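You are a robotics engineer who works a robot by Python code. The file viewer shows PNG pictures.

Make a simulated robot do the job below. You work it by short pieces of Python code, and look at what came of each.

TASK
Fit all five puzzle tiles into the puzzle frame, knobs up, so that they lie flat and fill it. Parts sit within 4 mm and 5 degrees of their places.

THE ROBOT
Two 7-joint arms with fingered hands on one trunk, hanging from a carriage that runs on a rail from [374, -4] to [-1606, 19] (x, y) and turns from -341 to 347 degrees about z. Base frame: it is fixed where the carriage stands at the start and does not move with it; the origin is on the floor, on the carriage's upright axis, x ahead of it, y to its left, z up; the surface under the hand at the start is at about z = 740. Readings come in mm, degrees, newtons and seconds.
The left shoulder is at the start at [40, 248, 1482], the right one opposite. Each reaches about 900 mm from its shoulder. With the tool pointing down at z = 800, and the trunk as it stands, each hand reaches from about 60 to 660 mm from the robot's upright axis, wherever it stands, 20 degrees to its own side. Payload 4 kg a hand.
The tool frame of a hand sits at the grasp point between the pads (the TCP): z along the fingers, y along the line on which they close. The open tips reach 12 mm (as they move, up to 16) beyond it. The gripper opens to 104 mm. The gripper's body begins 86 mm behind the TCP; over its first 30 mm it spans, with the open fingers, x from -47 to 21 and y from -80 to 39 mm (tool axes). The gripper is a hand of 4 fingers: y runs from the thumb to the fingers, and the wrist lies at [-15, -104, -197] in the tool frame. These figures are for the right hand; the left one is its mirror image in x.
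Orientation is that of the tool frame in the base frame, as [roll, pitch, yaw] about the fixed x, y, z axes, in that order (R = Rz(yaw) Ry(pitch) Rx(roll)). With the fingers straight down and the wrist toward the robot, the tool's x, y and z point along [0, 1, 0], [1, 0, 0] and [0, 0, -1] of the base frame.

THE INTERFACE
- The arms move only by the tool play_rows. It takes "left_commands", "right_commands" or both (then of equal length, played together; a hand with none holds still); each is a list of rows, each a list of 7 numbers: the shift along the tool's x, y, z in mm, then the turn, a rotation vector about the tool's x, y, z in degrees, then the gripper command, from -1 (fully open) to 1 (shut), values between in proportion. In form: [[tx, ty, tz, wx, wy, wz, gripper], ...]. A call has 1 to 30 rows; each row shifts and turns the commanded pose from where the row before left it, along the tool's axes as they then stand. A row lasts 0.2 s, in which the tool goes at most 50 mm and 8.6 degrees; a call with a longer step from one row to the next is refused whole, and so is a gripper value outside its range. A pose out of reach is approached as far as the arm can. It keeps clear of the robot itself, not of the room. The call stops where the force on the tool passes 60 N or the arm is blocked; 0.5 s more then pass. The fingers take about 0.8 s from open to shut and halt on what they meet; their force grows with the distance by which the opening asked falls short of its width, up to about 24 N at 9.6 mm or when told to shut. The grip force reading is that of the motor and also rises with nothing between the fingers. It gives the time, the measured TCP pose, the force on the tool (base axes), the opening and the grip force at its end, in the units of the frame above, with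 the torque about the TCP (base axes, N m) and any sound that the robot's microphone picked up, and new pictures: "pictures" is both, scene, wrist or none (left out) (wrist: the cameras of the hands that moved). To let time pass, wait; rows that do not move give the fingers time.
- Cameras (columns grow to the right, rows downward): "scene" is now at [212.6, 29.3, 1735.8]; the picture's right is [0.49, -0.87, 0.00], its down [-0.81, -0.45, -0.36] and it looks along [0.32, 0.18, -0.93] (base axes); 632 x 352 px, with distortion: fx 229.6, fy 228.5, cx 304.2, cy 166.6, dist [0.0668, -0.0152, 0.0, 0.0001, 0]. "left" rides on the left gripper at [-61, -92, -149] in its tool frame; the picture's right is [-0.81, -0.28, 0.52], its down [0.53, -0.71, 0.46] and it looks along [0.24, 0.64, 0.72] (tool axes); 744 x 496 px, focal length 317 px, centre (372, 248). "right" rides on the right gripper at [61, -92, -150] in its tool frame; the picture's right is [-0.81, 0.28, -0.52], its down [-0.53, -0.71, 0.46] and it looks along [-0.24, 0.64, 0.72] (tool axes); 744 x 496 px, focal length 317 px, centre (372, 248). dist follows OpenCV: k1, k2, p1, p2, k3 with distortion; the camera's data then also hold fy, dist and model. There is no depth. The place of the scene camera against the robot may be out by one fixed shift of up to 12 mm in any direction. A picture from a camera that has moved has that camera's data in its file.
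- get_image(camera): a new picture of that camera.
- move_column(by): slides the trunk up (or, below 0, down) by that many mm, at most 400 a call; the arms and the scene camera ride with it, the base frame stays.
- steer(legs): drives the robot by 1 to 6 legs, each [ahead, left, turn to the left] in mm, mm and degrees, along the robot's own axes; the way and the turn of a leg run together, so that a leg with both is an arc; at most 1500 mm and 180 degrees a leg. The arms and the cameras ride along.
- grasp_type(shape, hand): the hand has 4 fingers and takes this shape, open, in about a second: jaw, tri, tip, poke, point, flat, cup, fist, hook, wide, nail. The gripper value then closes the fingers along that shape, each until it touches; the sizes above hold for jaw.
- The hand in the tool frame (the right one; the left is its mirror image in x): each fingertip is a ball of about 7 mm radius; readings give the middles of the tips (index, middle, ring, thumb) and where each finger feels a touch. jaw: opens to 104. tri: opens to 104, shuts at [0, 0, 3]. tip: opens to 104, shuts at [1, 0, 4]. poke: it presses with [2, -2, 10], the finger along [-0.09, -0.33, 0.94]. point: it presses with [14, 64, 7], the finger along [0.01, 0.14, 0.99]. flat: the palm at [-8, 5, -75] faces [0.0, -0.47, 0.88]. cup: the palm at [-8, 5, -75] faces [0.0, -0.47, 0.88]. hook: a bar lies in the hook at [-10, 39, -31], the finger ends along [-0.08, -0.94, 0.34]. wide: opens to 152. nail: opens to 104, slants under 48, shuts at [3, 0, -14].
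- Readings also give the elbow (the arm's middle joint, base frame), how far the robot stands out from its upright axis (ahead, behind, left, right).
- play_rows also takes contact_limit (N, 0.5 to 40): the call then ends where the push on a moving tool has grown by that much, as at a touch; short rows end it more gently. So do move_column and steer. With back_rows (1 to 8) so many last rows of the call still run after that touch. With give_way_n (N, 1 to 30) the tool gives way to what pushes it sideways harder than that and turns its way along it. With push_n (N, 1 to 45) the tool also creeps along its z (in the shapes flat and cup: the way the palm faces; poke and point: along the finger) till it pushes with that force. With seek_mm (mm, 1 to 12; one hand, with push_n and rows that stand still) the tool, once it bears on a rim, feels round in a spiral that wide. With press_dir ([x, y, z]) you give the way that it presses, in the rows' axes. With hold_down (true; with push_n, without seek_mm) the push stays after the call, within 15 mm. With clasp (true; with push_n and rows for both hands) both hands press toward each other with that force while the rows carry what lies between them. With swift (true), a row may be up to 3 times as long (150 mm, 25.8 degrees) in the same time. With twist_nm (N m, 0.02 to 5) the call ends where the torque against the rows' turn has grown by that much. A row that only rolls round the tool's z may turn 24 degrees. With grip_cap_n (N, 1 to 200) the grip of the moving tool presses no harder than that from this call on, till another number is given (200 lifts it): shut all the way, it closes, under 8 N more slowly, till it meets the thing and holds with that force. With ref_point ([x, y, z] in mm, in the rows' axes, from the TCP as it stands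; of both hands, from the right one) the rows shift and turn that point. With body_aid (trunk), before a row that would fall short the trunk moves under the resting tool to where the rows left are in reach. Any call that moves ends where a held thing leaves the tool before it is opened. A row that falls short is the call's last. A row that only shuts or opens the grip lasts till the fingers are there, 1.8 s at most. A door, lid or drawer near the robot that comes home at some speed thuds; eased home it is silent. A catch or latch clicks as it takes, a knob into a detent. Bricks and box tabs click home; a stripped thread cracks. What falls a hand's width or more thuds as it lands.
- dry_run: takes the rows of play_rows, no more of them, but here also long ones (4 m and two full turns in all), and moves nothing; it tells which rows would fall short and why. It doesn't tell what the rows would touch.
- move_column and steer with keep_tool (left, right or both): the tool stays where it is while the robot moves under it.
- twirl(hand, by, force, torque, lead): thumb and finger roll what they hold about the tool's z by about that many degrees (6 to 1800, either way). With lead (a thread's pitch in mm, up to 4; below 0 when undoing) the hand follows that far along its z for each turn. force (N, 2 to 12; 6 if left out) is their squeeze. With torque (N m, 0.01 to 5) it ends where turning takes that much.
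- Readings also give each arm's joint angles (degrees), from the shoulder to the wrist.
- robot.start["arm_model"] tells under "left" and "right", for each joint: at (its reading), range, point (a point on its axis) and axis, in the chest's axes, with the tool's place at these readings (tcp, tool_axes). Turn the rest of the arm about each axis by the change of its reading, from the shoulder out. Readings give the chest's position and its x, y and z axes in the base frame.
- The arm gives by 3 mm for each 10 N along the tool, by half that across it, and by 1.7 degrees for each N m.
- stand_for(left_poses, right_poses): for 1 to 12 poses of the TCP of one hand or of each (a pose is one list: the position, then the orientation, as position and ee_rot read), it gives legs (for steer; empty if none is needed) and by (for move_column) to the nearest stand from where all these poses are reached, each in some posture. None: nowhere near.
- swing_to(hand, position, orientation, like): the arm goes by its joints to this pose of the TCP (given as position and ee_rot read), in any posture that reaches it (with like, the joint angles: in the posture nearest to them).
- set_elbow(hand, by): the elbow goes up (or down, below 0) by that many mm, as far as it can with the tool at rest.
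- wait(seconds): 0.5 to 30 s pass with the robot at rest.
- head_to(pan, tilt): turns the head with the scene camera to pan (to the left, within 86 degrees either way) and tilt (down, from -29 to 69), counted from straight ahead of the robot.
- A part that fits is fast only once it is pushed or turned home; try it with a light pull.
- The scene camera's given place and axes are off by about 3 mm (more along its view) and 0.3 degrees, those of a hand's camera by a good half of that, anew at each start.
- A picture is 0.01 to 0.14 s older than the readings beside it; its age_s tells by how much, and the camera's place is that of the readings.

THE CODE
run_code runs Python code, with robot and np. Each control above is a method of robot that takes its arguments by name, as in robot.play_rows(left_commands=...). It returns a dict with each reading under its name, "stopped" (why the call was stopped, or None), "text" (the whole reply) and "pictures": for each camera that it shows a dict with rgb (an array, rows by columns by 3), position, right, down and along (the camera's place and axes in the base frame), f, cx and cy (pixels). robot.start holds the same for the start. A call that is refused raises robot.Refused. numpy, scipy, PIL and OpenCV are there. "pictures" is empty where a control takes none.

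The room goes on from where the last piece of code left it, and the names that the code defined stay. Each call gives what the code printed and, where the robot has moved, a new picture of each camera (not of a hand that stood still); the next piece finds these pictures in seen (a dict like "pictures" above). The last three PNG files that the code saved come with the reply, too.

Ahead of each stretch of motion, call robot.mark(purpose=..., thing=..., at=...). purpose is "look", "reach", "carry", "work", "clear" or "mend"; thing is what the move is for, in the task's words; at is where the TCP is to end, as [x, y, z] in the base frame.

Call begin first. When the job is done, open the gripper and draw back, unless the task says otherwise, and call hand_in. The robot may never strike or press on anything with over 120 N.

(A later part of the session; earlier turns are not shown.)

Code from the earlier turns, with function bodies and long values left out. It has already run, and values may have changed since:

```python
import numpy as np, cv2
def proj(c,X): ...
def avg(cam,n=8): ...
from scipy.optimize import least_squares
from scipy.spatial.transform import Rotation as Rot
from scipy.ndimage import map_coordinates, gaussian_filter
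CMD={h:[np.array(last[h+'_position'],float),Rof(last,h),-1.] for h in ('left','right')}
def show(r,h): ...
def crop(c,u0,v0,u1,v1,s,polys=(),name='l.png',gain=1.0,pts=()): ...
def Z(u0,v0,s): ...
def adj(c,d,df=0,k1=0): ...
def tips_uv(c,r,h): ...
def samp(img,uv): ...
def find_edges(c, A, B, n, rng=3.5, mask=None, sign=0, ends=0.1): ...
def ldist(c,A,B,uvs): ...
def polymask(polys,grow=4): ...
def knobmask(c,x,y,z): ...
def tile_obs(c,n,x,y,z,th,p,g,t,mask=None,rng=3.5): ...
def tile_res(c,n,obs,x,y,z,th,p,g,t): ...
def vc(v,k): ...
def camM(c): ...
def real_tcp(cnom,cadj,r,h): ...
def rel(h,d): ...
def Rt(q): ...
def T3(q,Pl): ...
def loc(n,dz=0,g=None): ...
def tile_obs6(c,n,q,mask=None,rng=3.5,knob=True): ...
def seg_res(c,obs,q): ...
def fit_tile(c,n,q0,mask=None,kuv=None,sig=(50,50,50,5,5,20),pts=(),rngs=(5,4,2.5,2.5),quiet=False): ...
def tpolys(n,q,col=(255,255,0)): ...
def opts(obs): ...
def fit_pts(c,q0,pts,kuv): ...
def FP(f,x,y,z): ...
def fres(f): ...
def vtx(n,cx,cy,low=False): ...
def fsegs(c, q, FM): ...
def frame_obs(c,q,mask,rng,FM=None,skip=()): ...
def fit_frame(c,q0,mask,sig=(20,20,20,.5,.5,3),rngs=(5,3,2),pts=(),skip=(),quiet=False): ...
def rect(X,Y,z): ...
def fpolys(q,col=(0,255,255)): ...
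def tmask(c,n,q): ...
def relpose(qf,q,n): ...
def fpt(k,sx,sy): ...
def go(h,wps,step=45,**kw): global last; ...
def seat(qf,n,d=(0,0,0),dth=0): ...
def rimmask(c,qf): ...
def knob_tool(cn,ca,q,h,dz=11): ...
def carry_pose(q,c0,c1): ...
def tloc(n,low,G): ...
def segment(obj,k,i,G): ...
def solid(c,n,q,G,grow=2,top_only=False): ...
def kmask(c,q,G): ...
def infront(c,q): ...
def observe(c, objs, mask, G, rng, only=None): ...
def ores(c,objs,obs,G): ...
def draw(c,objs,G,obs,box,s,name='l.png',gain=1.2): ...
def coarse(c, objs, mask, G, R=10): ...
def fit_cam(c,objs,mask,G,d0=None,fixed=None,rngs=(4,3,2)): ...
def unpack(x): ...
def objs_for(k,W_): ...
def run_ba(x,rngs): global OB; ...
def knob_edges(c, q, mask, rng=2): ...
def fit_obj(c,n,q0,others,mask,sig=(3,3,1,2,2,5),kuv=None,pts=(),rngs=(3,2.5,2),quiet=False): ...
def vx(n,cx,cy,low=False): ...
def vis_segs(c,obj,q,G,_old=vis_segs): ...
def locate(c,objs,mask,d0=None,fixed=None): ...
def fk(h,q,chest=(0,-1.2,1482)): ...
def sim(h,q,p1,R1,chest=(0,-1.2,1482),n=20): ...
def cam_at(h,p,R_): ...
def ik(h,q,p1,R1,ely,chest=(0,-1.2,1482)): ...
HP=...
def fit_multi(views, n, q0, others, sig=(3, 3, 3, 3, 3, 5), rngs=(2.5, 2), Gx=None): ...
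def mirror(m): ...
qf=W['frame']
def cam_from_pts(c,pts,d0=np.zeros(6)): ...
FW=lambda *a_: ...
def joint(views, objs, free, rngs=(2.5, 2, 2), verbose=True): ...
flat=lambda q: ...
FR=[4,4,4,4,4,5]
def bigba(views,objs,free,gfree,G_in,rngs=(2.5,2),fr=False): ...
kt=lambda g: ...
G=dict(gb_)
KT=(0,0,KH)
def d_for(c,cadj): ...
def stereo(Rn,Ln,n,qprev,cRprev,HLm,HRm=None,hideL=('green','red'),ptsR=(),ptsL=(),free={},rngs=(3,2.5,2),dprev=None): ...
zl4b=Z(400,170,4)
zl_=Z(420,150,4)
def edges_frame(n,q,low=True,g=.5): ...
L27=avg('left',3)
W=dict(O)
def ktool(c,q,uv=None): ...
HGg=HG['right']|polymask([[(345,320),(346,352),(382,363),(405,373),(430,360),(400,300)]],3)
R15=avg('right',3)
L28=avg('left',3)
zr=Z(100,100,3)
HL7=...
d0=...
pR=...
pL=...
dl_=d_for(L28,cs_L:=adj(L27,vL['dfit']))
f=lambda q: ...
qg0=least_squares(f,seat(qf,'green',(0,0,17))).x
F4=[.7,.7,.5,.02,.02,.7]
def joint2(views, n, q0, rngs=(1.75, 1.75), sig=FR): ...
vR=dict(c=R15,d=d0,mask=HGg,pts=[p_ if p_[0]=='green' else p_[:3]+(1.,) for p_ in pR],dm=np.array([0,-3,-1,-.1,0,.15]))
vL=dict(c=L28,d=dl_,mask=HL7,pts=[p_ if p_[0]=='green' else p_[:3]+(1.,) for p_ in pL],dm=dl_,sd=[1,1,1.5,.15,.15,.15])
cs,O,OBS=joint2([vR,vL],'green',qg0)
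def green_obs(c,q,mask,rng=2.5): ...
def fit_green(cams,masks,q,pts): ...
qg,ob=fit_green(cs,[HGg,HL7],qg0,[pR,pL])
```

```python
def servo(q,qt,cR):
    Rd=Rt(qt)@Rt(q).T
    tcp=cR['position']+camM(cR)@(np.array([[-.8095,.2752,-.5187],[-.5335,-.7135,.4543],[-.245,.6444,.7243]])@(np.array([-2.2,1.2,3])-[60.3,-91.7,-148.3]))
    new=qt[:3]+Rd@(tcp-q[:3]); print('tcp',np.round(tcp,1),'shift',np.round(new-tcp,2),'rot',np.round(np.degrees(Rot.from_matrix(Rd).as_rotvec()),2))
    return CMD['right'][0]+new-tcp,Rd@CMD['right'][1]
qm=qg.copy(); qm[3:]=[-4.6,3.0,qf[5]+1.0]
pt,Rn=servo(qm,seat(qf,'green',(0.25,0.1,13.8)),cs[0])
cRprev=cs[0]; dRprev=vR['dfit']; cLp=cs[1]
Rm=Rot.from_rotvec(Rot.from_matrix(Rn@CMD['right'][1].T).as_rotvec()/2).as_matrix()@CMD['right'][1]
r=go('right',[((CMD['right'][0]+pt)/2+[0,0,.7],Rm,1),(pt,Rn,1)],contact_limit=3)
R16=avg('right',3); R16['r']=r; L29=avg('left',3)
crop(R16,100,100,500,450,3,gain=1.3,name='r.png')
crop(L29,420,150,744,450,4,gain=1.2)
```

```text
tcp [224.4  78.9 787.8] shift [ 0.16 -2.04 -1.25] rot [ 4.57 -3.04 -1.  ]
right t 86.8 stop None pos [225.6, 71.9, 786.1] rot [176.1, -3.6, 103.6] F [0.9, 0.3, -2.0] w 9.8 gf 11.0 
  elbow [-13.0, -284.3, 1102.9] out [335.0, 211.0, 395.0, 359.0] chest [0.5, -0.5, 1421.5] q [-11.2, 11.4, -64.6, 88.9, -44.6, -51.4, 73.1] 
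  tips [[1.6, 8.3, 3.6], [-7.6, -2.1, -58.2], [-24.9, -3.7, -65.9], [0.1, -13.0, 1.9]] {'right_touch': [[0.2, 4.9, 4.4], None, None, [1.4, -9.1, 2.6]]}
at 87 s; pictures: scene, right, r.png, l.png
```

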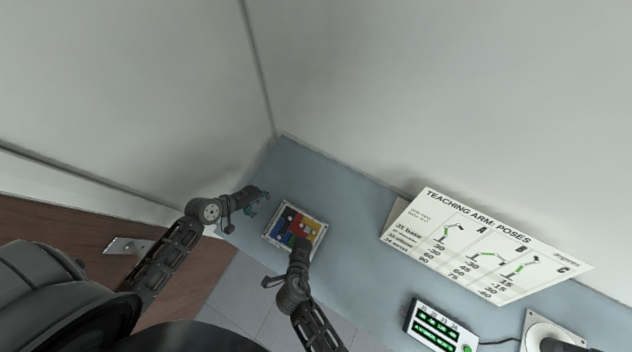

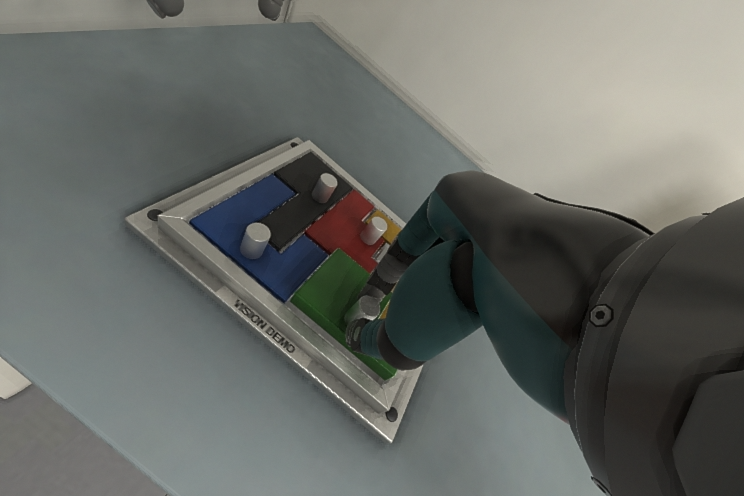

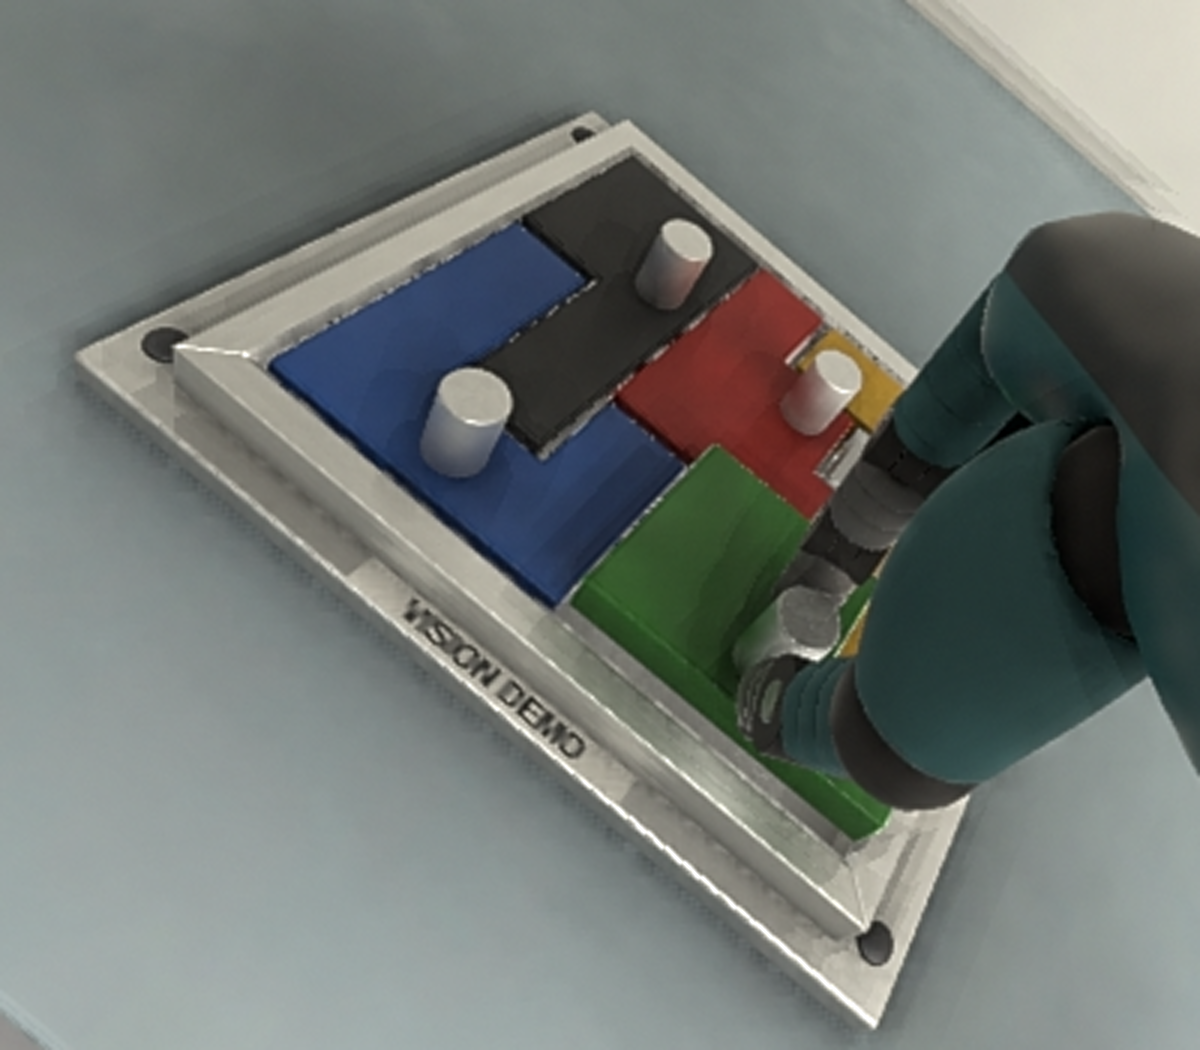

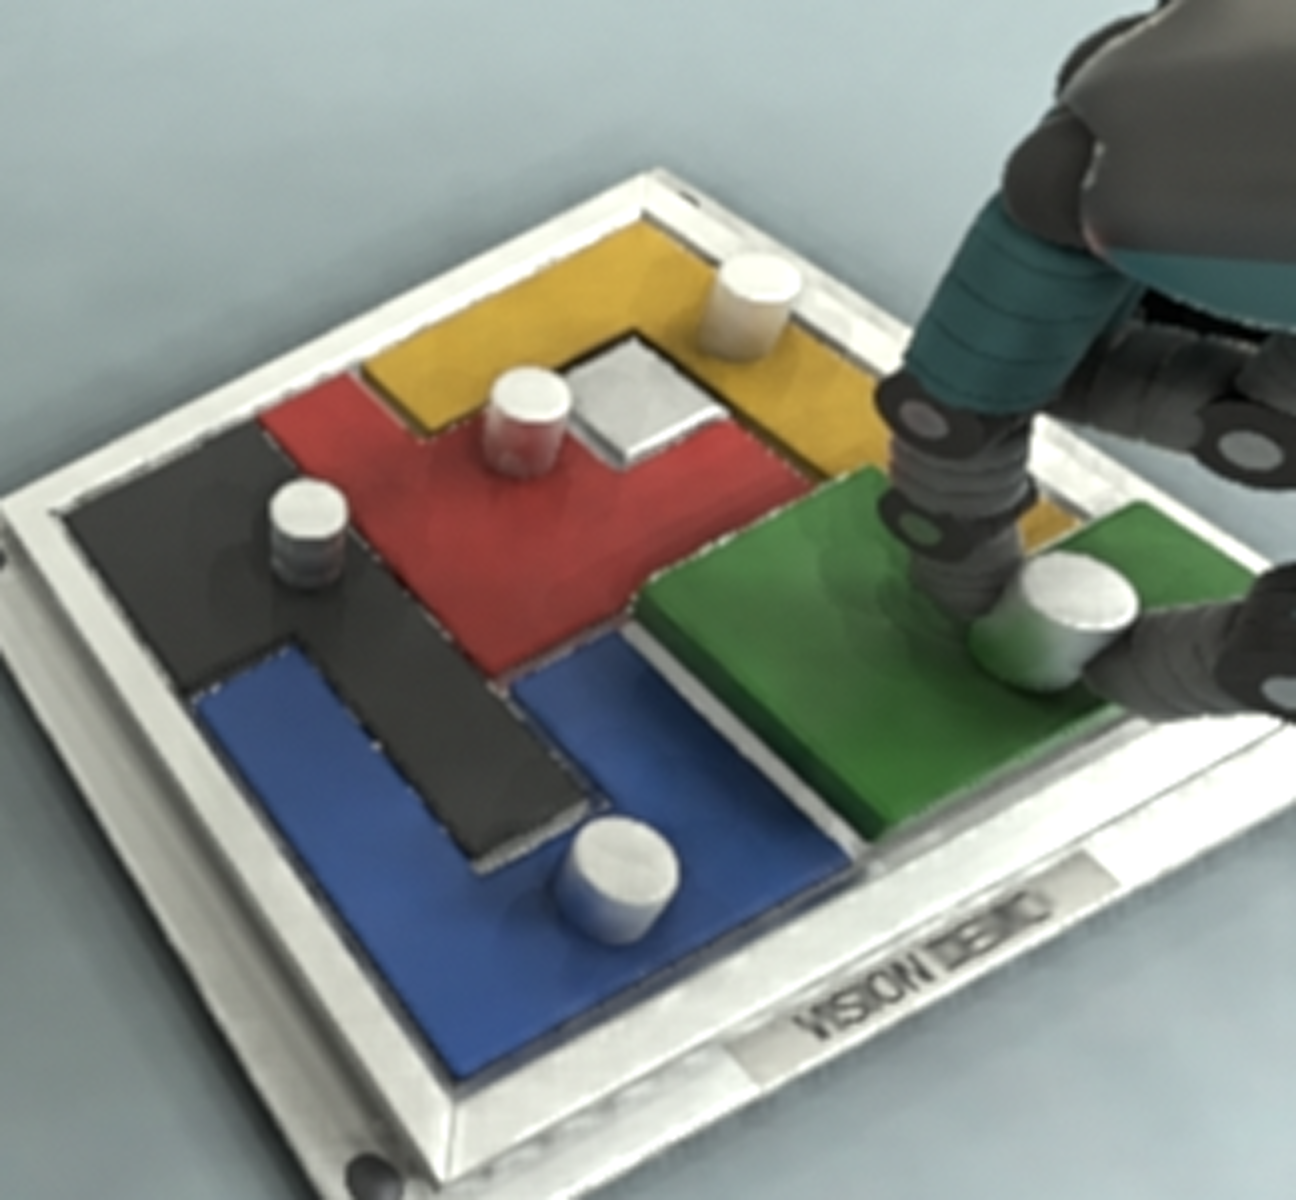

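```python
import inspect
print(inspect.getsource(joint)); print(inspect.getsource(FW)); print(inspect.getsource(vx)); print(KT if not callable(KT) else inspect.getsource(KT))
try:
    print(vR.keys()); print({k:(v if k not in('c','mask') else None) for k,v in vR.items() if k in('pts','d0','skipx')})
    print(vL.keys()); print({k:(v if k not in('c','mask') else None) for k,v in vL.items() if k in('pts','d0','skipx')})
except Exception as e: print(e)
print(pR); print(pL)
print(G)
crop(R16,100,100,500,480,3,name='a.png',gain=1.2)
crop(L29,420,150,744,400,4,name='b.png',gain=1.2)
```

```text
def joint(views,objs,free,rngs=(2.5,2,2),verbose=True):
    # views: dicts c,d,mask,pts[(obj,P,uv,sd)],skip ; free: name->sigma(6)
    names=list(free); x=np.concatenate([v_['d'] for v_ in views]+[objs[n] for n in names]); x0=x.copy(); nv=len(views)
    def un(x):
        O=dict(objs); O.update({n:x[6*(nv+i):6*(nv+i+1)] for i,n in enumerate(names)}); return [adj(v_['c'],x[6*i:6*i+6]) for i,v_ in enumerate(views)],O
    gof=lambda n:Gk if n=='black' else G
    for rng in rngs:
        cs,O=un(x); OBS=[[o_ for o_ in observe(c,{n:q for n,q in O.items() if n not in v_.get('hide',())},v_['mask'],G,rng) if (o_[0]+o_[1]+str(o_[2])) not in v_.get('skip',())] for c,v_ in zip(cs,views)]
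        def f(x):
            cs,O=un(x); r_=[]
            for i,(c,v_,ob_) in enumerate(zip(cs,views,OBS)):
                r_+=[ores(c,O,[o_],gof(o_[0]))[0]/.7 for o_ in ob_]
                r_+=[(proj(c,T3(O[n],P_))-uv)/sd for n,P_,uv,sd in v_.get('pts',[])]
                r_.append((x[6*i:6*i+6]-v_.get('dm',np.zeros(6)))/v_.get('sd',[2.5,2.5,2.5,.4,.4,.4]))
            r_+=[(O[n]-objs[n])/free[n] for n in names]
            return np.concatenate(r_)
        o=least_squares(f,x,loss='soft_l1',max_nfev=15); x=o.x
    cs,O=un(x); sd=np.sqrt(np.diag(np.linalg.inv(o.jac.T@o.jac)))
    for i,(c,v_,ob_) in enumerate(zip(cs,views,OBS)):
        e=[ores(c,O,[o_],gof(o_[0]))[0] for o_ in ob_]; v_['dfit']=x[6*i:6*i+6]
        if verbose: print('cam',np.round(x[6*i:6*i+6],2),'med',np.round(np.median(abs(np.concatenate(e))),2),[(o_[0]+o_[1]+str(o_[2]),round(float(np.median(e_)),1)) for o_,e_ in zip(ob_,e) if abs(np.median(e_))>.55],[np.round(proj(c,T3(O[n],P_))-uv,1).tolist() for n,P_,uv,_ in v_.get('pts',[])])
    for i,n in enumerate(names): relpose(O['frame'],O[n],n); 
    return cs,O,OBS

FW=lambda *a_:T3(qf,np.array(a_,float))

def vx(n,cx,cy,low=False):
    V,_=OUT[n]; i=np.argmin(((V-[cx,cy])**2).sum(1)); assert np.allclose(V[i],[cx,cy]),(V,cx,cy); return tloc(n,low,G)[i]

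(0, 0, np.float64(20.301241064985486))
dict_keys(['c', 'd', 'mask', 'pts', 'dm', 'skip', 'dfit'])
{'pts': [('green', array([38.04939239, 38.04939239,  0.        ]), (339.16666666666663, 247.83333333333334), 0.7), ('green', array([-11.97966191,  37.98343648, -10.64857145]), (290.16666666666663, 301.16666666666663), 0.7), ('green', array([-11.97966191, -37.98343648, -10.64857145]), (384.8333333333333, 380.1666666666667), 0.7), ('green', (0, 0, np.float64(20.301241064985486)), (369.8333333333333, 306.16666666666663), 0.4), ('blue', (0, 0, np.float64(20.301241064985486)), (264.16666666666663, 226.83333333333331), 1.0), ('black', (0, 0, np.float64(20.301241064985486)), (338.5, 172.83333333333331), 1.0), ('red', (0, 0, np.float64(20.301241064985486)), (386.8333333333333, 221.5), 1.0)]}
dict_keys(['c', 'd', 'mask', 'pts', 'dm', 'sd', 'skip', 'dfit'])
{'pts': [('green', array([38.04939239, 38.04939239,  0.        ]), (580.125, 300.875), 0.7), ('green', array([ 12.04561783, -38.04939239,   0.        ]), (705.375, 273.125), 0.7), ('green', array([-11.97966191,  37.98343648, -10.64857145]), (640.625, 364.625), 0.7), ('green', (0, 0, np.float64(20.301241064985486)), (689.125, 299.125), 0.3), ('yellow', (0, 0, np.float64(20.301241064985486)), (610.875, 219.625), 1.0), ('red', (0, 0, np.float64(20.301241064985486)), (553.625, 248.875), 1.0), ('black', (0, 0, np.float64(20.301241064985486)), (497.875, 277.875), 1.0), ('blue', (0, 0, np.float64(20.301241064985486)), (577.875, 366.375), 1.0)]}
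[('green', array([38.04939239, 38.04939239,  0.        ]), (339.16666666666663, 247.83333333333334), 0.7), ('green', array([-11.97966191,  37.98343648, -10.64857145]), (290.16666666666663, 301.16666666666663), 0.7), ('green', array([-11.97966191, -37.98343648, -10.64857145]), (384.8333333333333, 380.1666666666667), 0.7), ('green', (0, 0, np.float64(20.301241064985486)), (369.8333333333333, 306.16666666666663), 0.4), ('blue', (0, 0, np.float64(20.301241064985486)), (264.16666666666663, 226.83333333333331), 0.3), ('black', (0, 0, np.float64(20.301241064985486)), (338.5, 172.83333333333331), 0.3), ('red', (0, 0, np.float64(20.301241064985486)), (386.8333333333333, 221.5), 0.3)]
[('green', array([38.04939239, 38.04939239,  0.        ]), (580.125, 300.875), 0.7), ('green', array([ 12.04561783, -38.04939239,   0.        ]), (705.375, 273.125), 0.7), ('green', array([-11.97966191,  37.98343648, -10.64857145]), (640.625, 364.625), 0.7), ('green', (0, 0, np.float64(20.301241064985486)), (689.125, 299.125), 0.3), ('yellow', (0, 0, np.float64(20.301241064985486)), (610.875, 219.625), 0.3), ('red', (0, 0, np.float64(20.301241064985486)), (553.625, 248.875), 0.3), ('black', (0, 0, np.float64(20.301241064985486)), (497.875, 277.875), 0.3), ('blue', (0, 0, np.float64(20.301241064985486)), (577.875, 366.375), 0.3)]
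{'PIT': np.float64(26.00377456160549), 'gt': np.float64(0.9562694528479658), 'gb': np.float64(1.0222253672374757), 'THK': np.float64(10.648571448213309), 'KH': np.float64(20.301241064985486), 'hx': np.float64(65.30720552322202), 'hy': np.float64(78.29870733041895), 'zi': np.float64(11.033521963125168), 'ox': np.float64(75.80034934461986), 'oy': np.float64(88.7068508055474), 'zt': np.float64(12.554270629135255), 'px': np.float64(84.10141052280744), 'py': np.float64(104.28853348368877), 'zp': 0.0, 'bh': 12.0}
at 87 s; pictures: a.png, b.png
```

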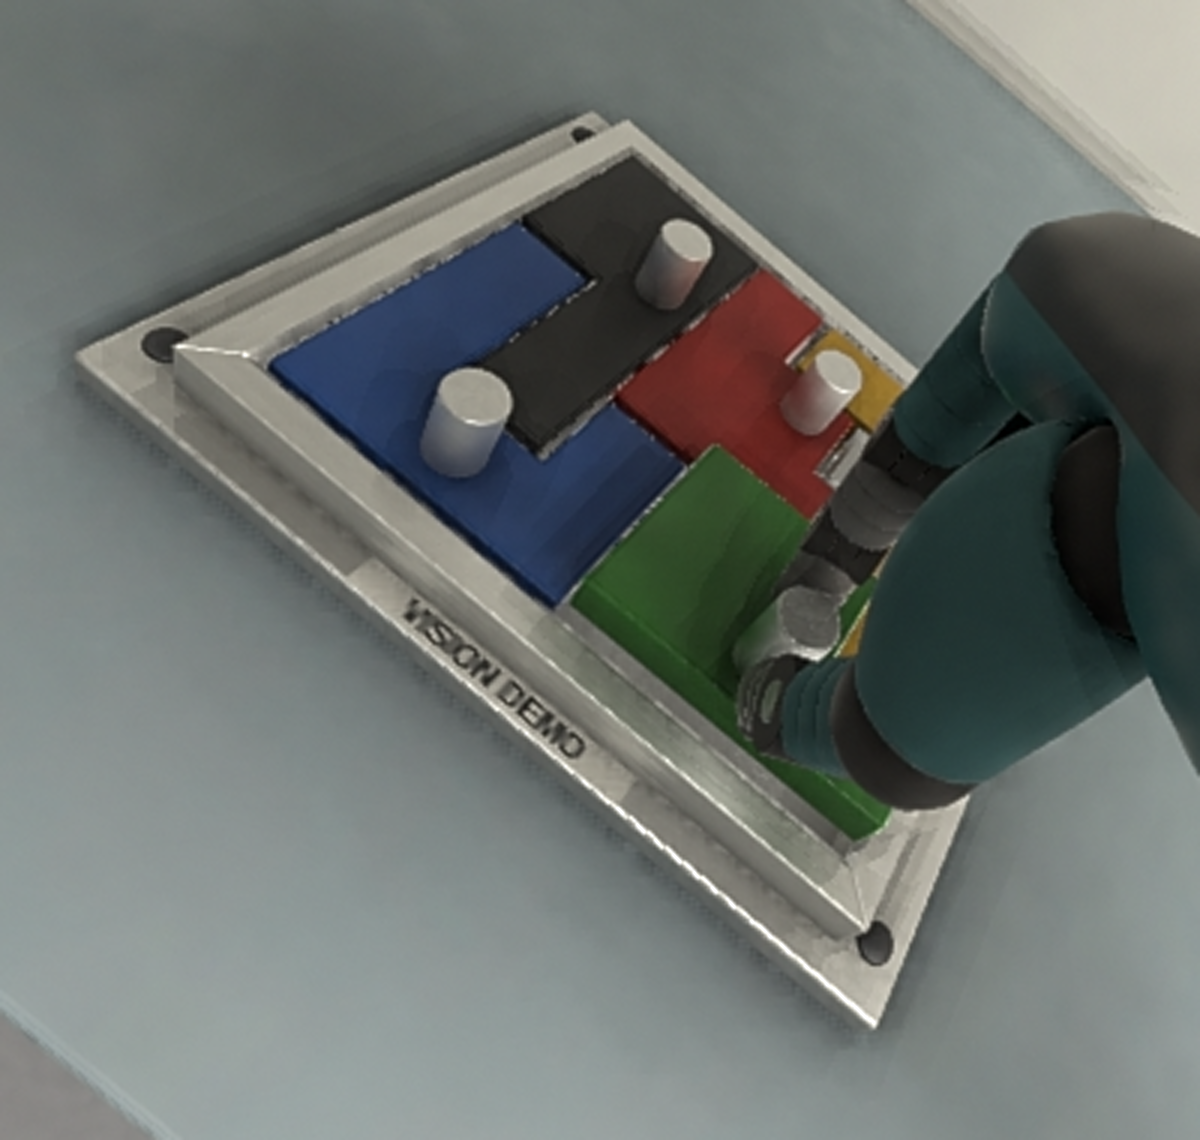

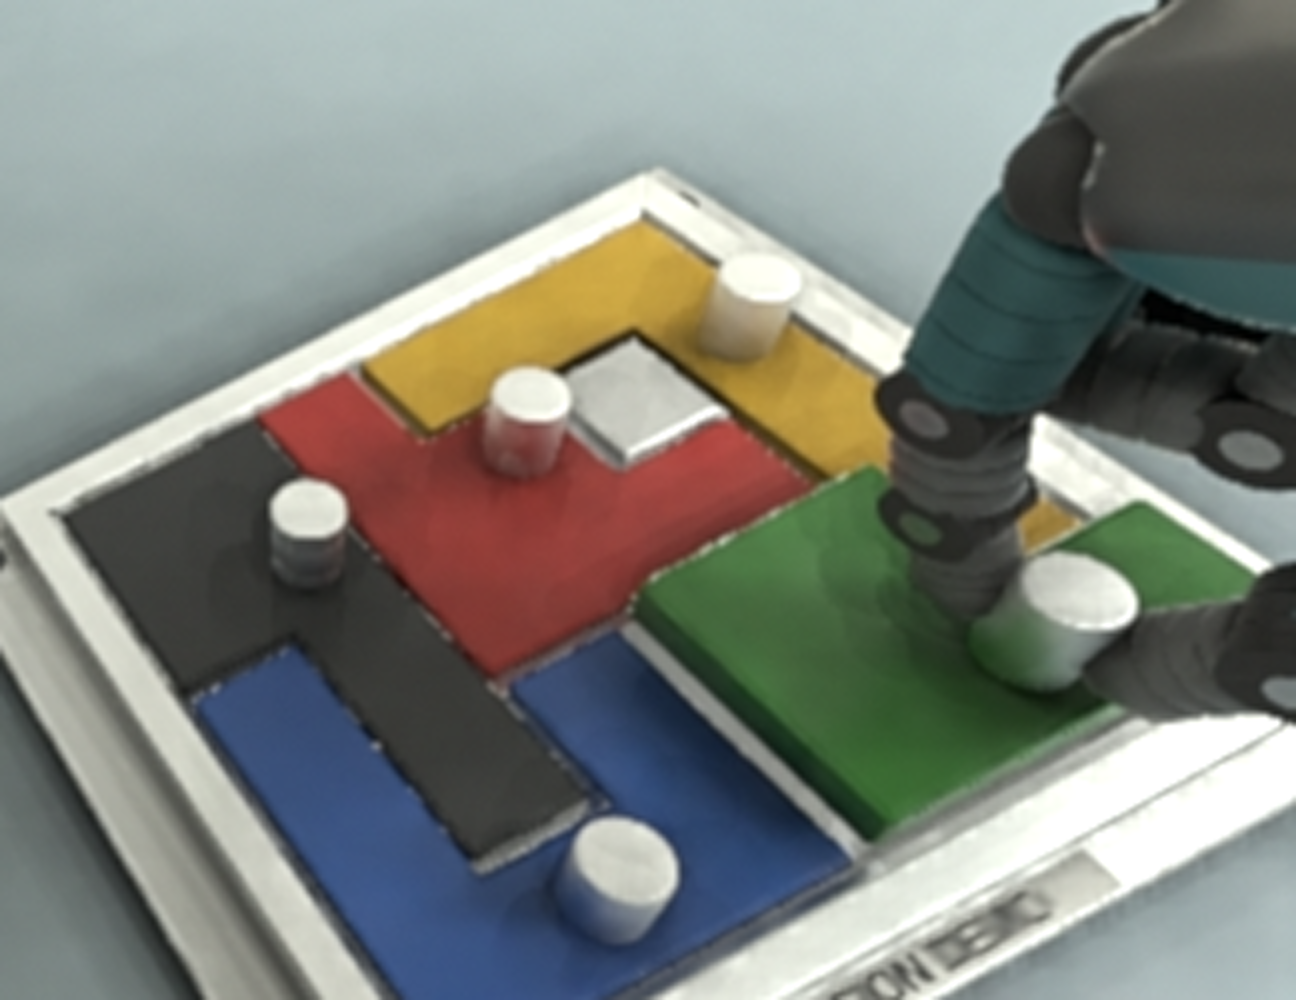

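```python
zr=Z(100,100,3); zl_=Z(420,150,4)
print({k:vL[k] for k in ('d','dm','sd')}, {k:vR[k] for k in ('d','dm')}, type(HL7), np.shape(HL7), np.shape(HGg))
px,py=G['px'],G['py']
KW=lambda n:T3(W[n],np.array(KT,float))
dR=cam_from_pts(R16,[(FW(-px,-py,0),zr(873,1029)),(FW(-px,py,0),zr(74,357)),(FW(px,py,0),zr(594,111)),(KW('blue'),zr(475,397)),(KW('black'),zr(686,241)),(KW('red'),zr(838,372))],dRprev)
pR=[('green',vx('green',1.5,1.5),zr(718,444),.7),('green',vx('green',-.5,1.5,True),zr(570,603),.7),('green',vx('green',-.5,-1.5,True),zr(855,840),.7),('green',KT,zr(809,618),.4),
    ('blue',KT,zr(475,397),1.),('black',KT,zr(686,241),1.),('red',KT,zr(838,372),1.)]
pL=[('green',vx('green',1.5,1.5),zl_(648,584),.7),('green',vx('green',1.5,-.5),zl_(868,464),.7),('green',vx('green',.5,-1.5),zl_(1141,499),.7),('green',vx('green',-.5,1.5,True),zl_(873,843),.7),('green',KT,zl_(1085,591),.3)]+[p for p in pL if p[0]!='green']
pL=[(a,b,c,(1. if a!='green' else d)) for a,b,c,d in pL]
vR={**vR,'c':R16,'d':dR,'dm':dR,'pts':pR}
HL8=np.array(HL7).copy()
print(HL8 if HL8.size<100 else HL8.dtype)
```

```text
{'d': array([-1.21871492,  1.0895664 ,  3.73119617,  0.06733813,  0.25501449, -0.22542136]), 'dm': array([-1.21871492,  1.0895664 ,  3.73119617,  0.06733813,  0.25501449, -0.22542136]), 'sd': [1, 1, 1.5, 0.15, 0.15, 0.15]} {'d': array([-1.64577444, -2.28966687, -4.01696835,  0.0326452 , -0.4096346 ,  0.40929525]), 'dm': array([ 0.  , -3.  , -1.  , -0.1 ,  0.  ,  0.15])} <class 'numpy.ndarray'> (496, 744) (496, 744)
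pts [-1.06 -3.51 -3.86 -0.03 -0.5   0.35] [-0.   0.  -0.1 -0.3 -0.2  0.1  0.   0.3  0.2  0.1  0.  -0.2]
uint8
at 87 s; pictures: none, as the robot has not moved
```

```python
HL8=np.maximum(HL7,np.roll(HL7,8,axis=1)) if HL7[100,700]>0 or HL7[200,720]>0 else np.minimum(HL7,np.roll(HL7,8,axis=1))
print(HL7[200,720],HL7[100,100],HGg[300,450],HGg[100,100])
vL={**vL,'c':L29,'pts':pL,'mask':HL8}
q0=seat(qf,'green',(.25,.1,13.8))
cs,O,OBS=joint2([vR,vL],'green',q0)
qg,ob=fit_green(cs,[HGg,HL8],O['green'],[pR,pL])
draw(cs[0],{**W,'green':qg},G,ob[0],(230,200,430,420),5,name='a.png')
draw(cs[1],{**W,'green':qg},G,ob[1],(540,230,744,400),6,name='b.png')
```

```text
1 0 1 0
cam [-3.6  -3.79 -3.7  -0.06  0.06  0.23] med 0.14 [('framein1', -0.7), ('greentop4', 0.6)] [[-1.2, -1.9], [-1.3, -1.2], [-1.4, -0.3], [-0.8, 0.0], [0.7, 0.3], [0.4, 0.1], [0.2, -0.0]]
cam [-1.08  2.85  4.55  0.27  0.33 -0.37] med 0.14 [('greentop3', 0.6)] [[-2.5, -0.3], [0.8, -0.9], [-0.5, -0.7], [-0.8, 0.8], [-0.8, -0.3], [-0.7, -0.7], [-0.4, -1.0], [-0.6, -1.5], [-1.1, -2.0]]
green off target (frame axes) [-0.25  0.61 14.82] yaw,tiltx,tilty [ 0.03 -0.17 -0.23]
[('top3', 8, -0.4), ('top4', 12, 0.1), ('low5', 20, -0.2)]
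[('top0', 6, -0.4), ('top1', 4, -0.1), ('top3', 11, -0.5), ('low4', 16, -0.2), ('low5', 13, -0.3)]
green off target (frame axes) [-0.24 -0.07 14.42] yaw,tiltx,tilty [-0.07 -0.25  0.95]
green bottom [[-65.0, -77.6, 15.1], [-40.0, -77.6, 14.7], [-39.9, -51.6, 14.6], [-13.9, -51.7, 14.1], [-13.9, -0.7, 13.9], [-64.9, -0.6, 14.8]]
at 87 s; pictures: a.png, b.png
```

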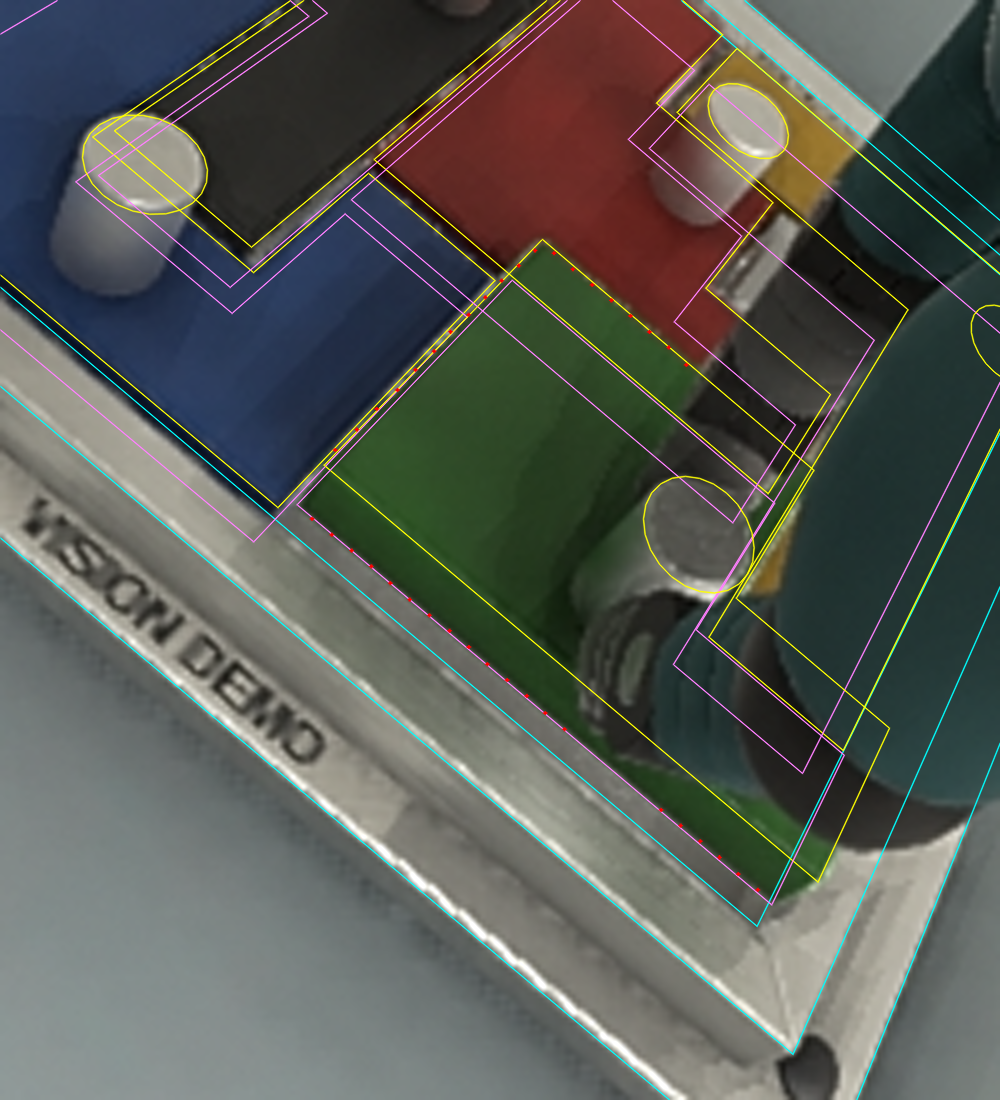

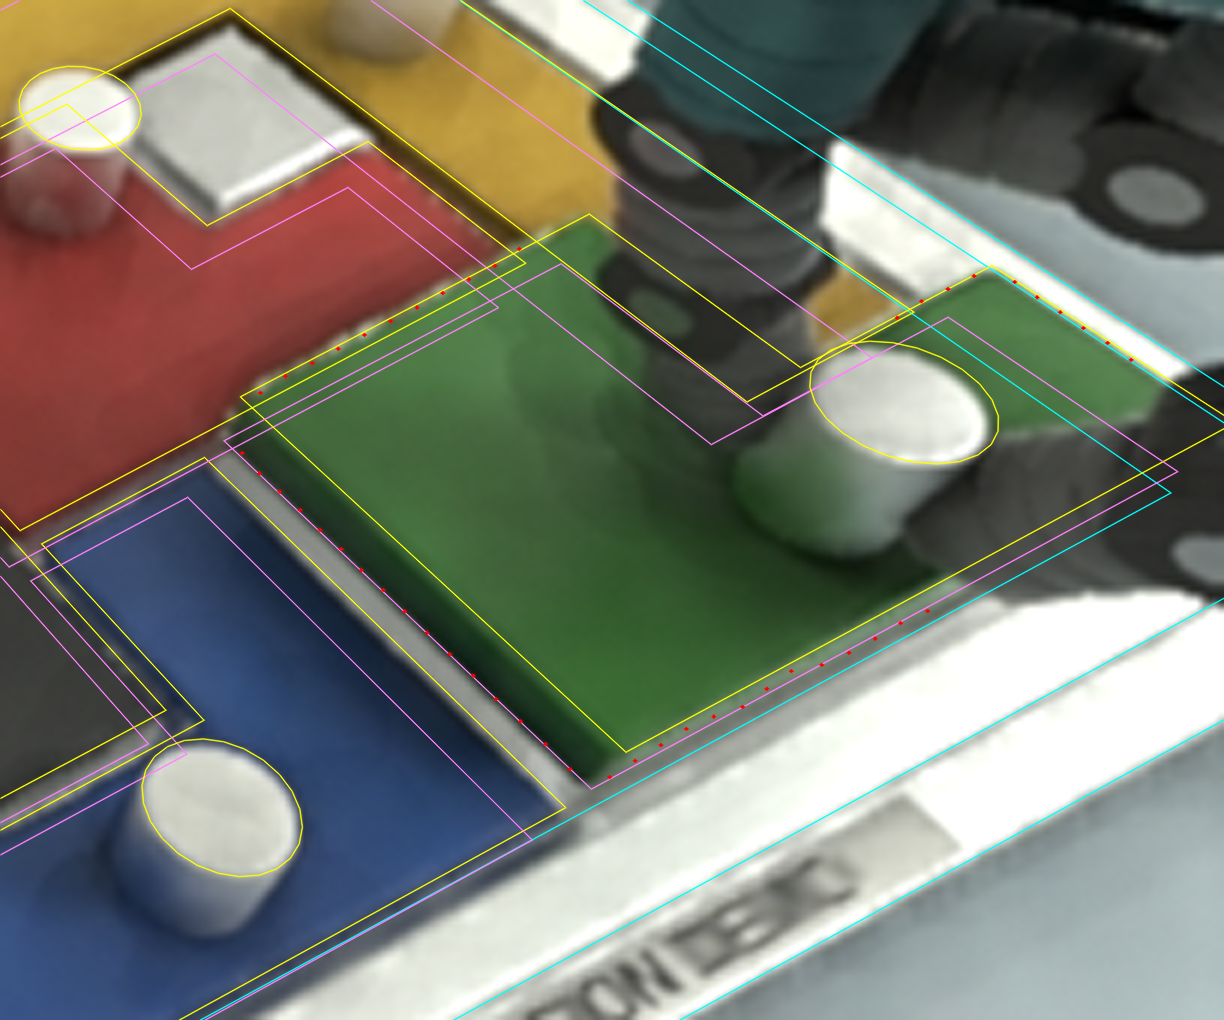

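```python
pL=[p for p in pL if p[0]=='green']+[('yellow',KT,zl_(760,277),.7),('red',KT,zl_(530,393),.7),('black',KT,zl_(308,509),.7),('blue',KT,zl_(622,866),.7)]
vL={**vL,'pts':pL,'d':vL['dfit'],'sd':[2,2,2,.3,.3,.3]}
vR['d']=vR['dfit']
cs,O,OBS=joint2([vR,vL],'green',qg)
qg,ob=fit_green(cs,[HGg,HL8],O['green'],[pR,pL])
draw(cs[1],{**W,'green':qg},G,ob[1],(420,180,744,440),4,name='b.png')
```

```text
cam [-3.7  -3.88 -3.73 -0.07  0.08  0.22] med 0.14 [('framein1', -0.7), ('greentop4', 0.6)] [[-1.2, -1.9], [-1.4, -1.2], [-1.5, -0.3], [-0.8, 0.1], [0.8, 0.3], [0.5, 0.1], [0.3, -0.0]]
cam [-0.83  3.58  4.39  0.4   0.29 -0.41] med 0.14 [('greentop3', 0.6)] [[-2.5, -0.4], [0.8, -1.0], [-0.5, -0.7], [-0.8, 0.8], [-0.8, -0.4], [-0.0, -0.5], [0.6, -0.5], [0.1, -1.0], [1.1, -2.4]]
green off target (frame axes) [-0.29  0.67 14.85] yaw,tiltx,tilty [ 0.02 -0.17 -0.3 ]
[('top3', 8, -0.3), ('top4', 12, 0.1), ('low5', 20, -0.2)]
[('top0', 6, -0.4), ('top1', 4, -0.1), ('top3', 11, -0.5), ('low4', 16, -0.1), ('low5', 13, -0.2)]
green off target (frame axes) [-0.26 -0.02 14.46] yaw,tiltx,tilty [-0.08 -0.22  0.96]
green bottom [[-65.0, -77.6, 15.1], [-40.0, -77.6, 14.7], [-40.0, -51.6, 14.6], [-14.0, -51.6, 14.2], [-13.9, -0.6, 14.0], [-64.9, -0.5, 14.8]]
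at 87 s; pictures: b.png
```

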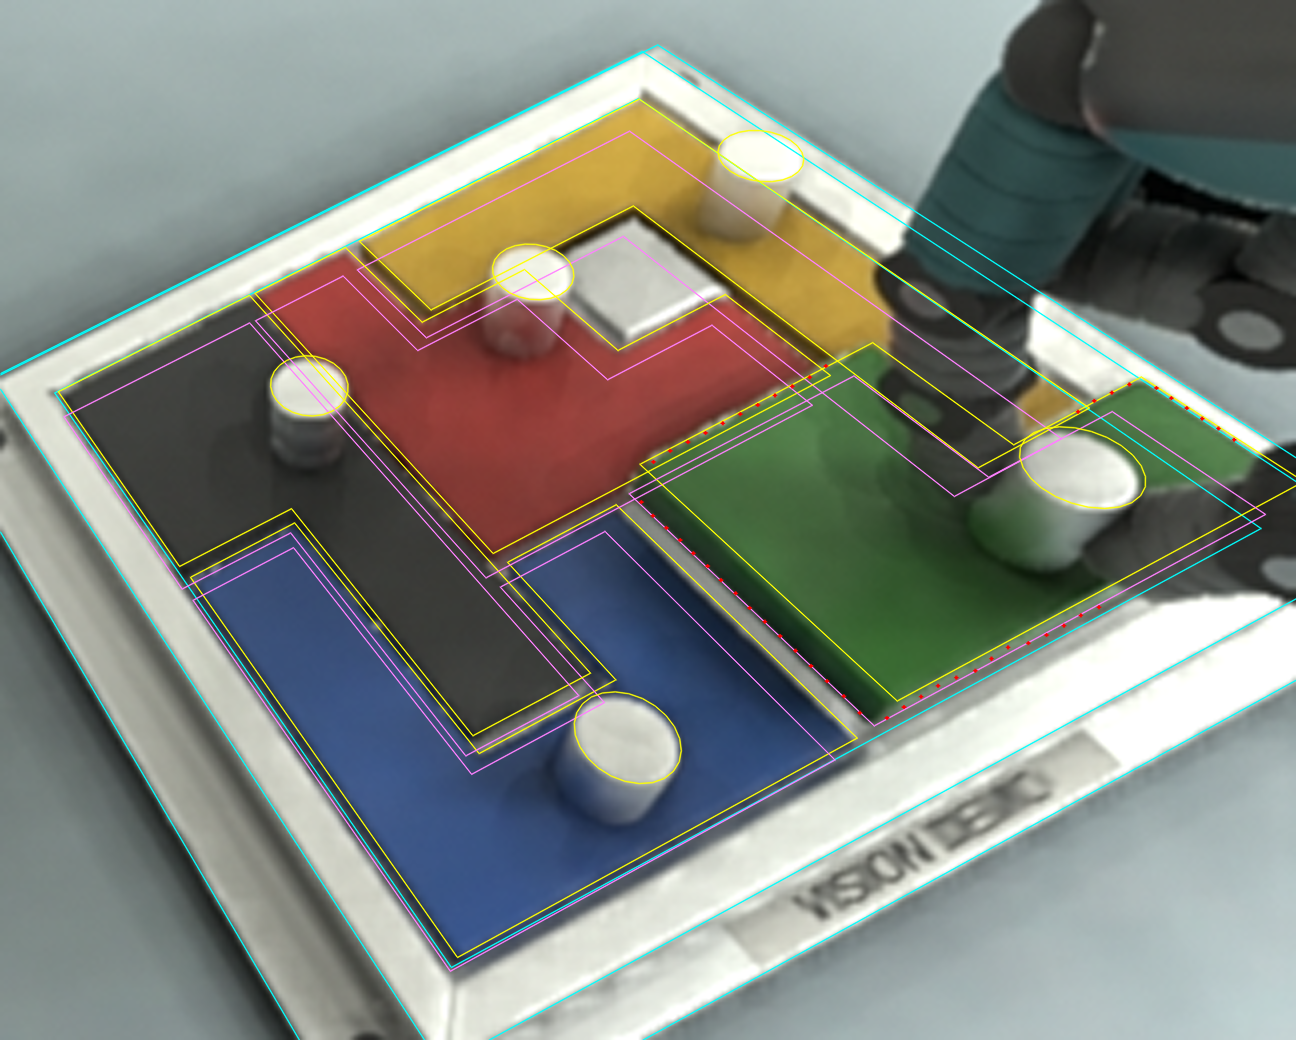

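```python
Rg=CMD['right'][1].copy()
robot.mark(purpose='carry',thing='green puzzle tile',at=[226.5,72.0,772])
r=go('right',[(rel('right',[.6,-.15,-1.2]),Rg,1,2),(rel('right',[.6,-.15,-6.5]),Rg,1,2)],contact_limit=3)
R17=avg('right',4); L30=avg('left',4)
crop(R17,100,100,500,480,3,name='a.png',gain=1.2)
crop(L30,420,150,744,400,4,name='b.png',gain=1.2)
```

```text
right t 87.9 stop None pos [226.5, 71.4, 780.7] rot [176.1, -3.6, 103.5] F [0.5, -0.2, -0.6] w 9.8 gf 10.9 
  elbow [-7.9, -283.8, 1099.6] out [335.0, 211.0, 395.0, 358.0] chest [0.6, -0.5, 1421.5] q [-11.0, 11.1, -64.5, 87.7, -44.9, -50.7, 73.8] 
  tips [[1.6, 8.3, 3.6], [-7.6, -2.1, -58.2], [-24.9, -3.7, -65.9], [0.1, -13.0, 1.9]] {'right_touch': [[1.3, 5.6, 4.1], None, None, [1.7, -8.8, 2.6]]}
at 88 s; pictures: scene, right, a.png, b.png
```

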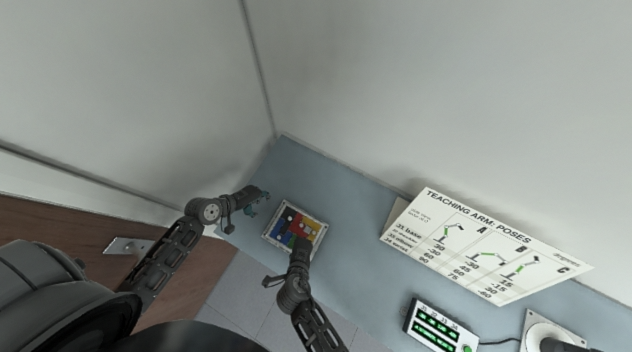

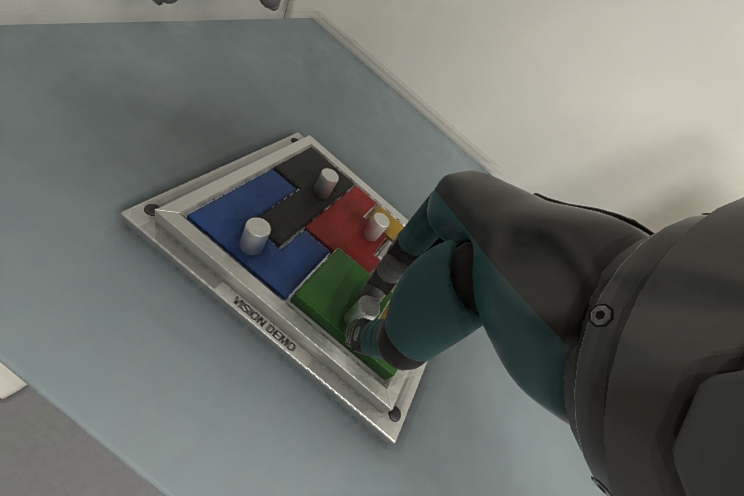

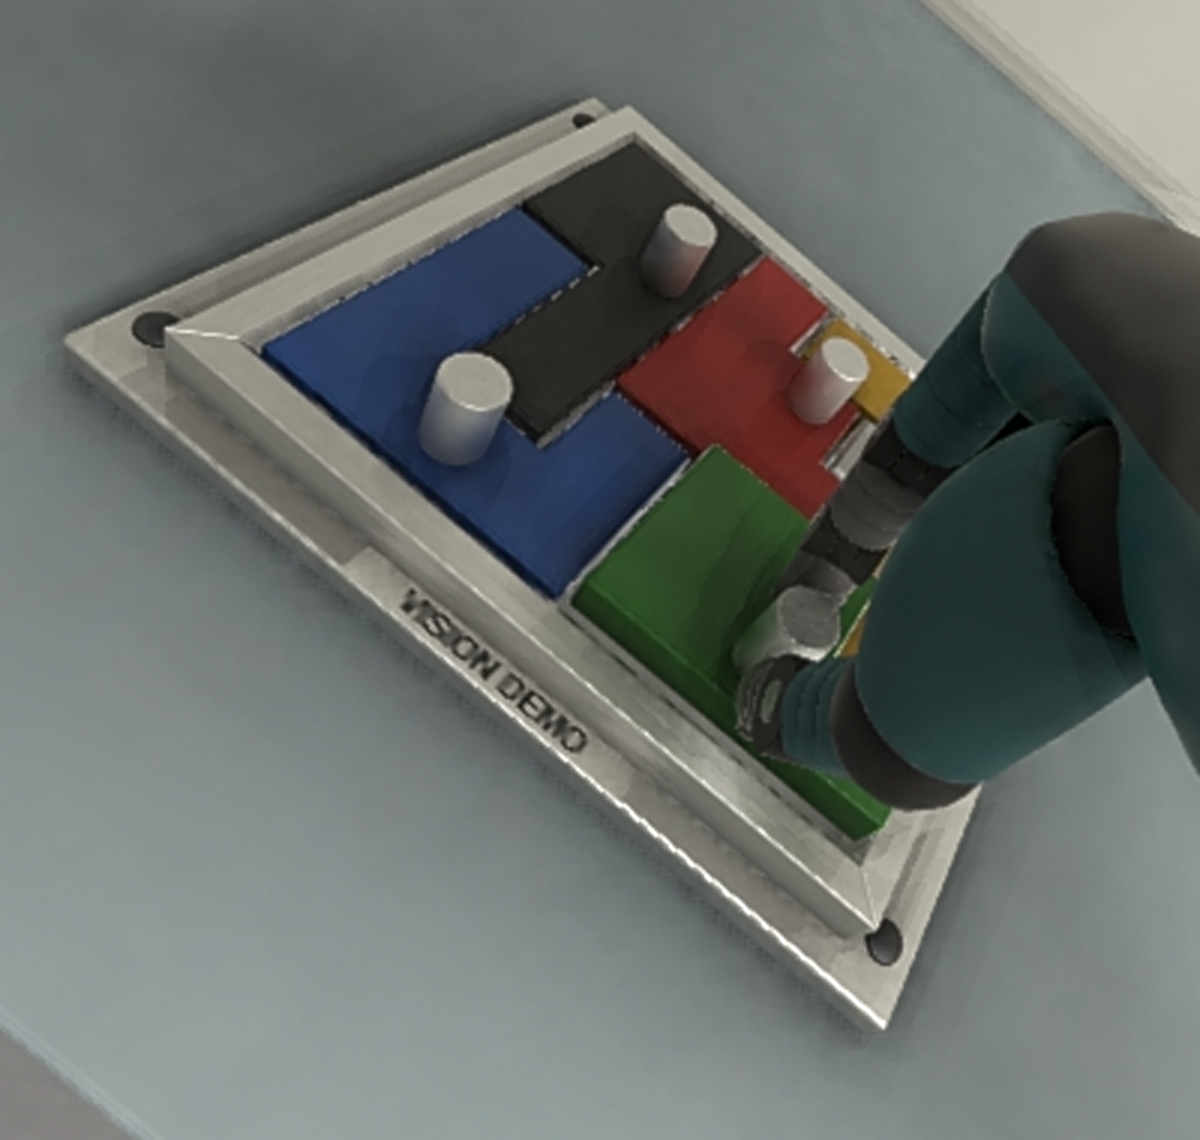

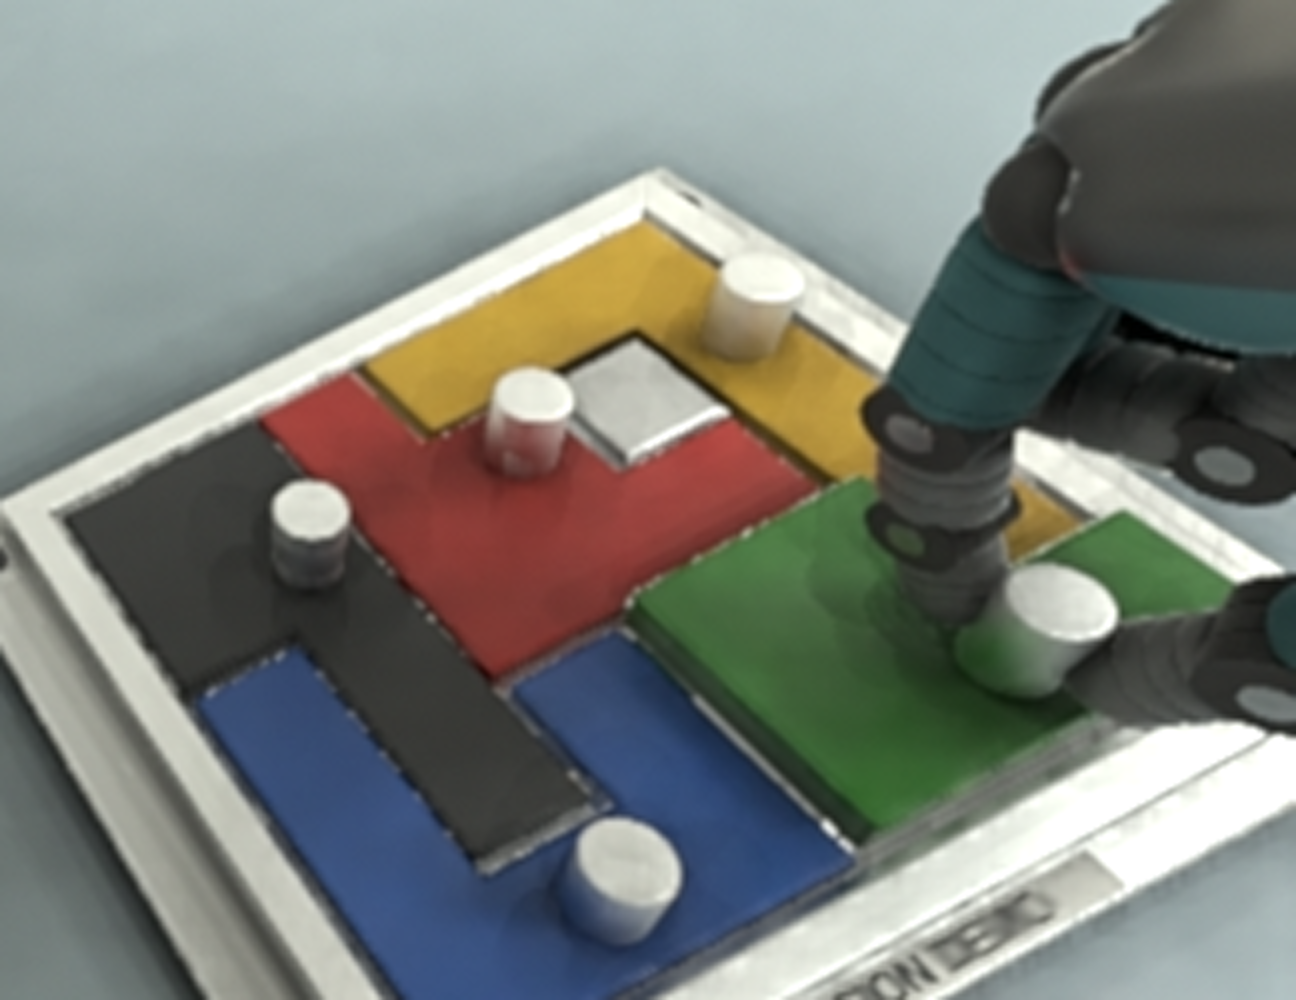

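```python
r=go('right',[(rel('right',[0,0,-9.8]),Rg,1,2)],contact_limit=3.5)
R18=avg('right',4); L31=avg('left',4)
crop(R18,100,100,500,480,3,name='a.png',gain=1.2)
crop(L31,420,150,744,400,4,name='b.png',gain=1.2)
```

```text
right t 89.7 stop stopped in row 5 (right hand): the force on the tool changed by as much as was asked; the commanded pose now lies on the row's line, as far along as the tool got pos [227.0, 71.1, 772.2] rot [176.1, -3.6, 103.6] F [-0.3, -0.3, -0.9] w 9.9 gf 11.2 
  elbow [-10.2, -280.6, 1100.0] out [335.0, 211.0, 395.0, 355.0] chest [0.6, -0.4, 1421.5] q [-10.8, 10.5, -64.4, 85.6, -45.8, -49.6, 75.0] 
  tips [[1.6, 8.3, 3.6], [-7.6, -2.1, -58.2], [-24.9, -3.7, -65.9], [0.1, -13.0, 1.9]] {'right_touch': [[0.8, 5.7, 3.6], None, None, [1.7, -9.4, 3.0]]}
at 90 s; pictures: scene, right, a.png, b.png
```

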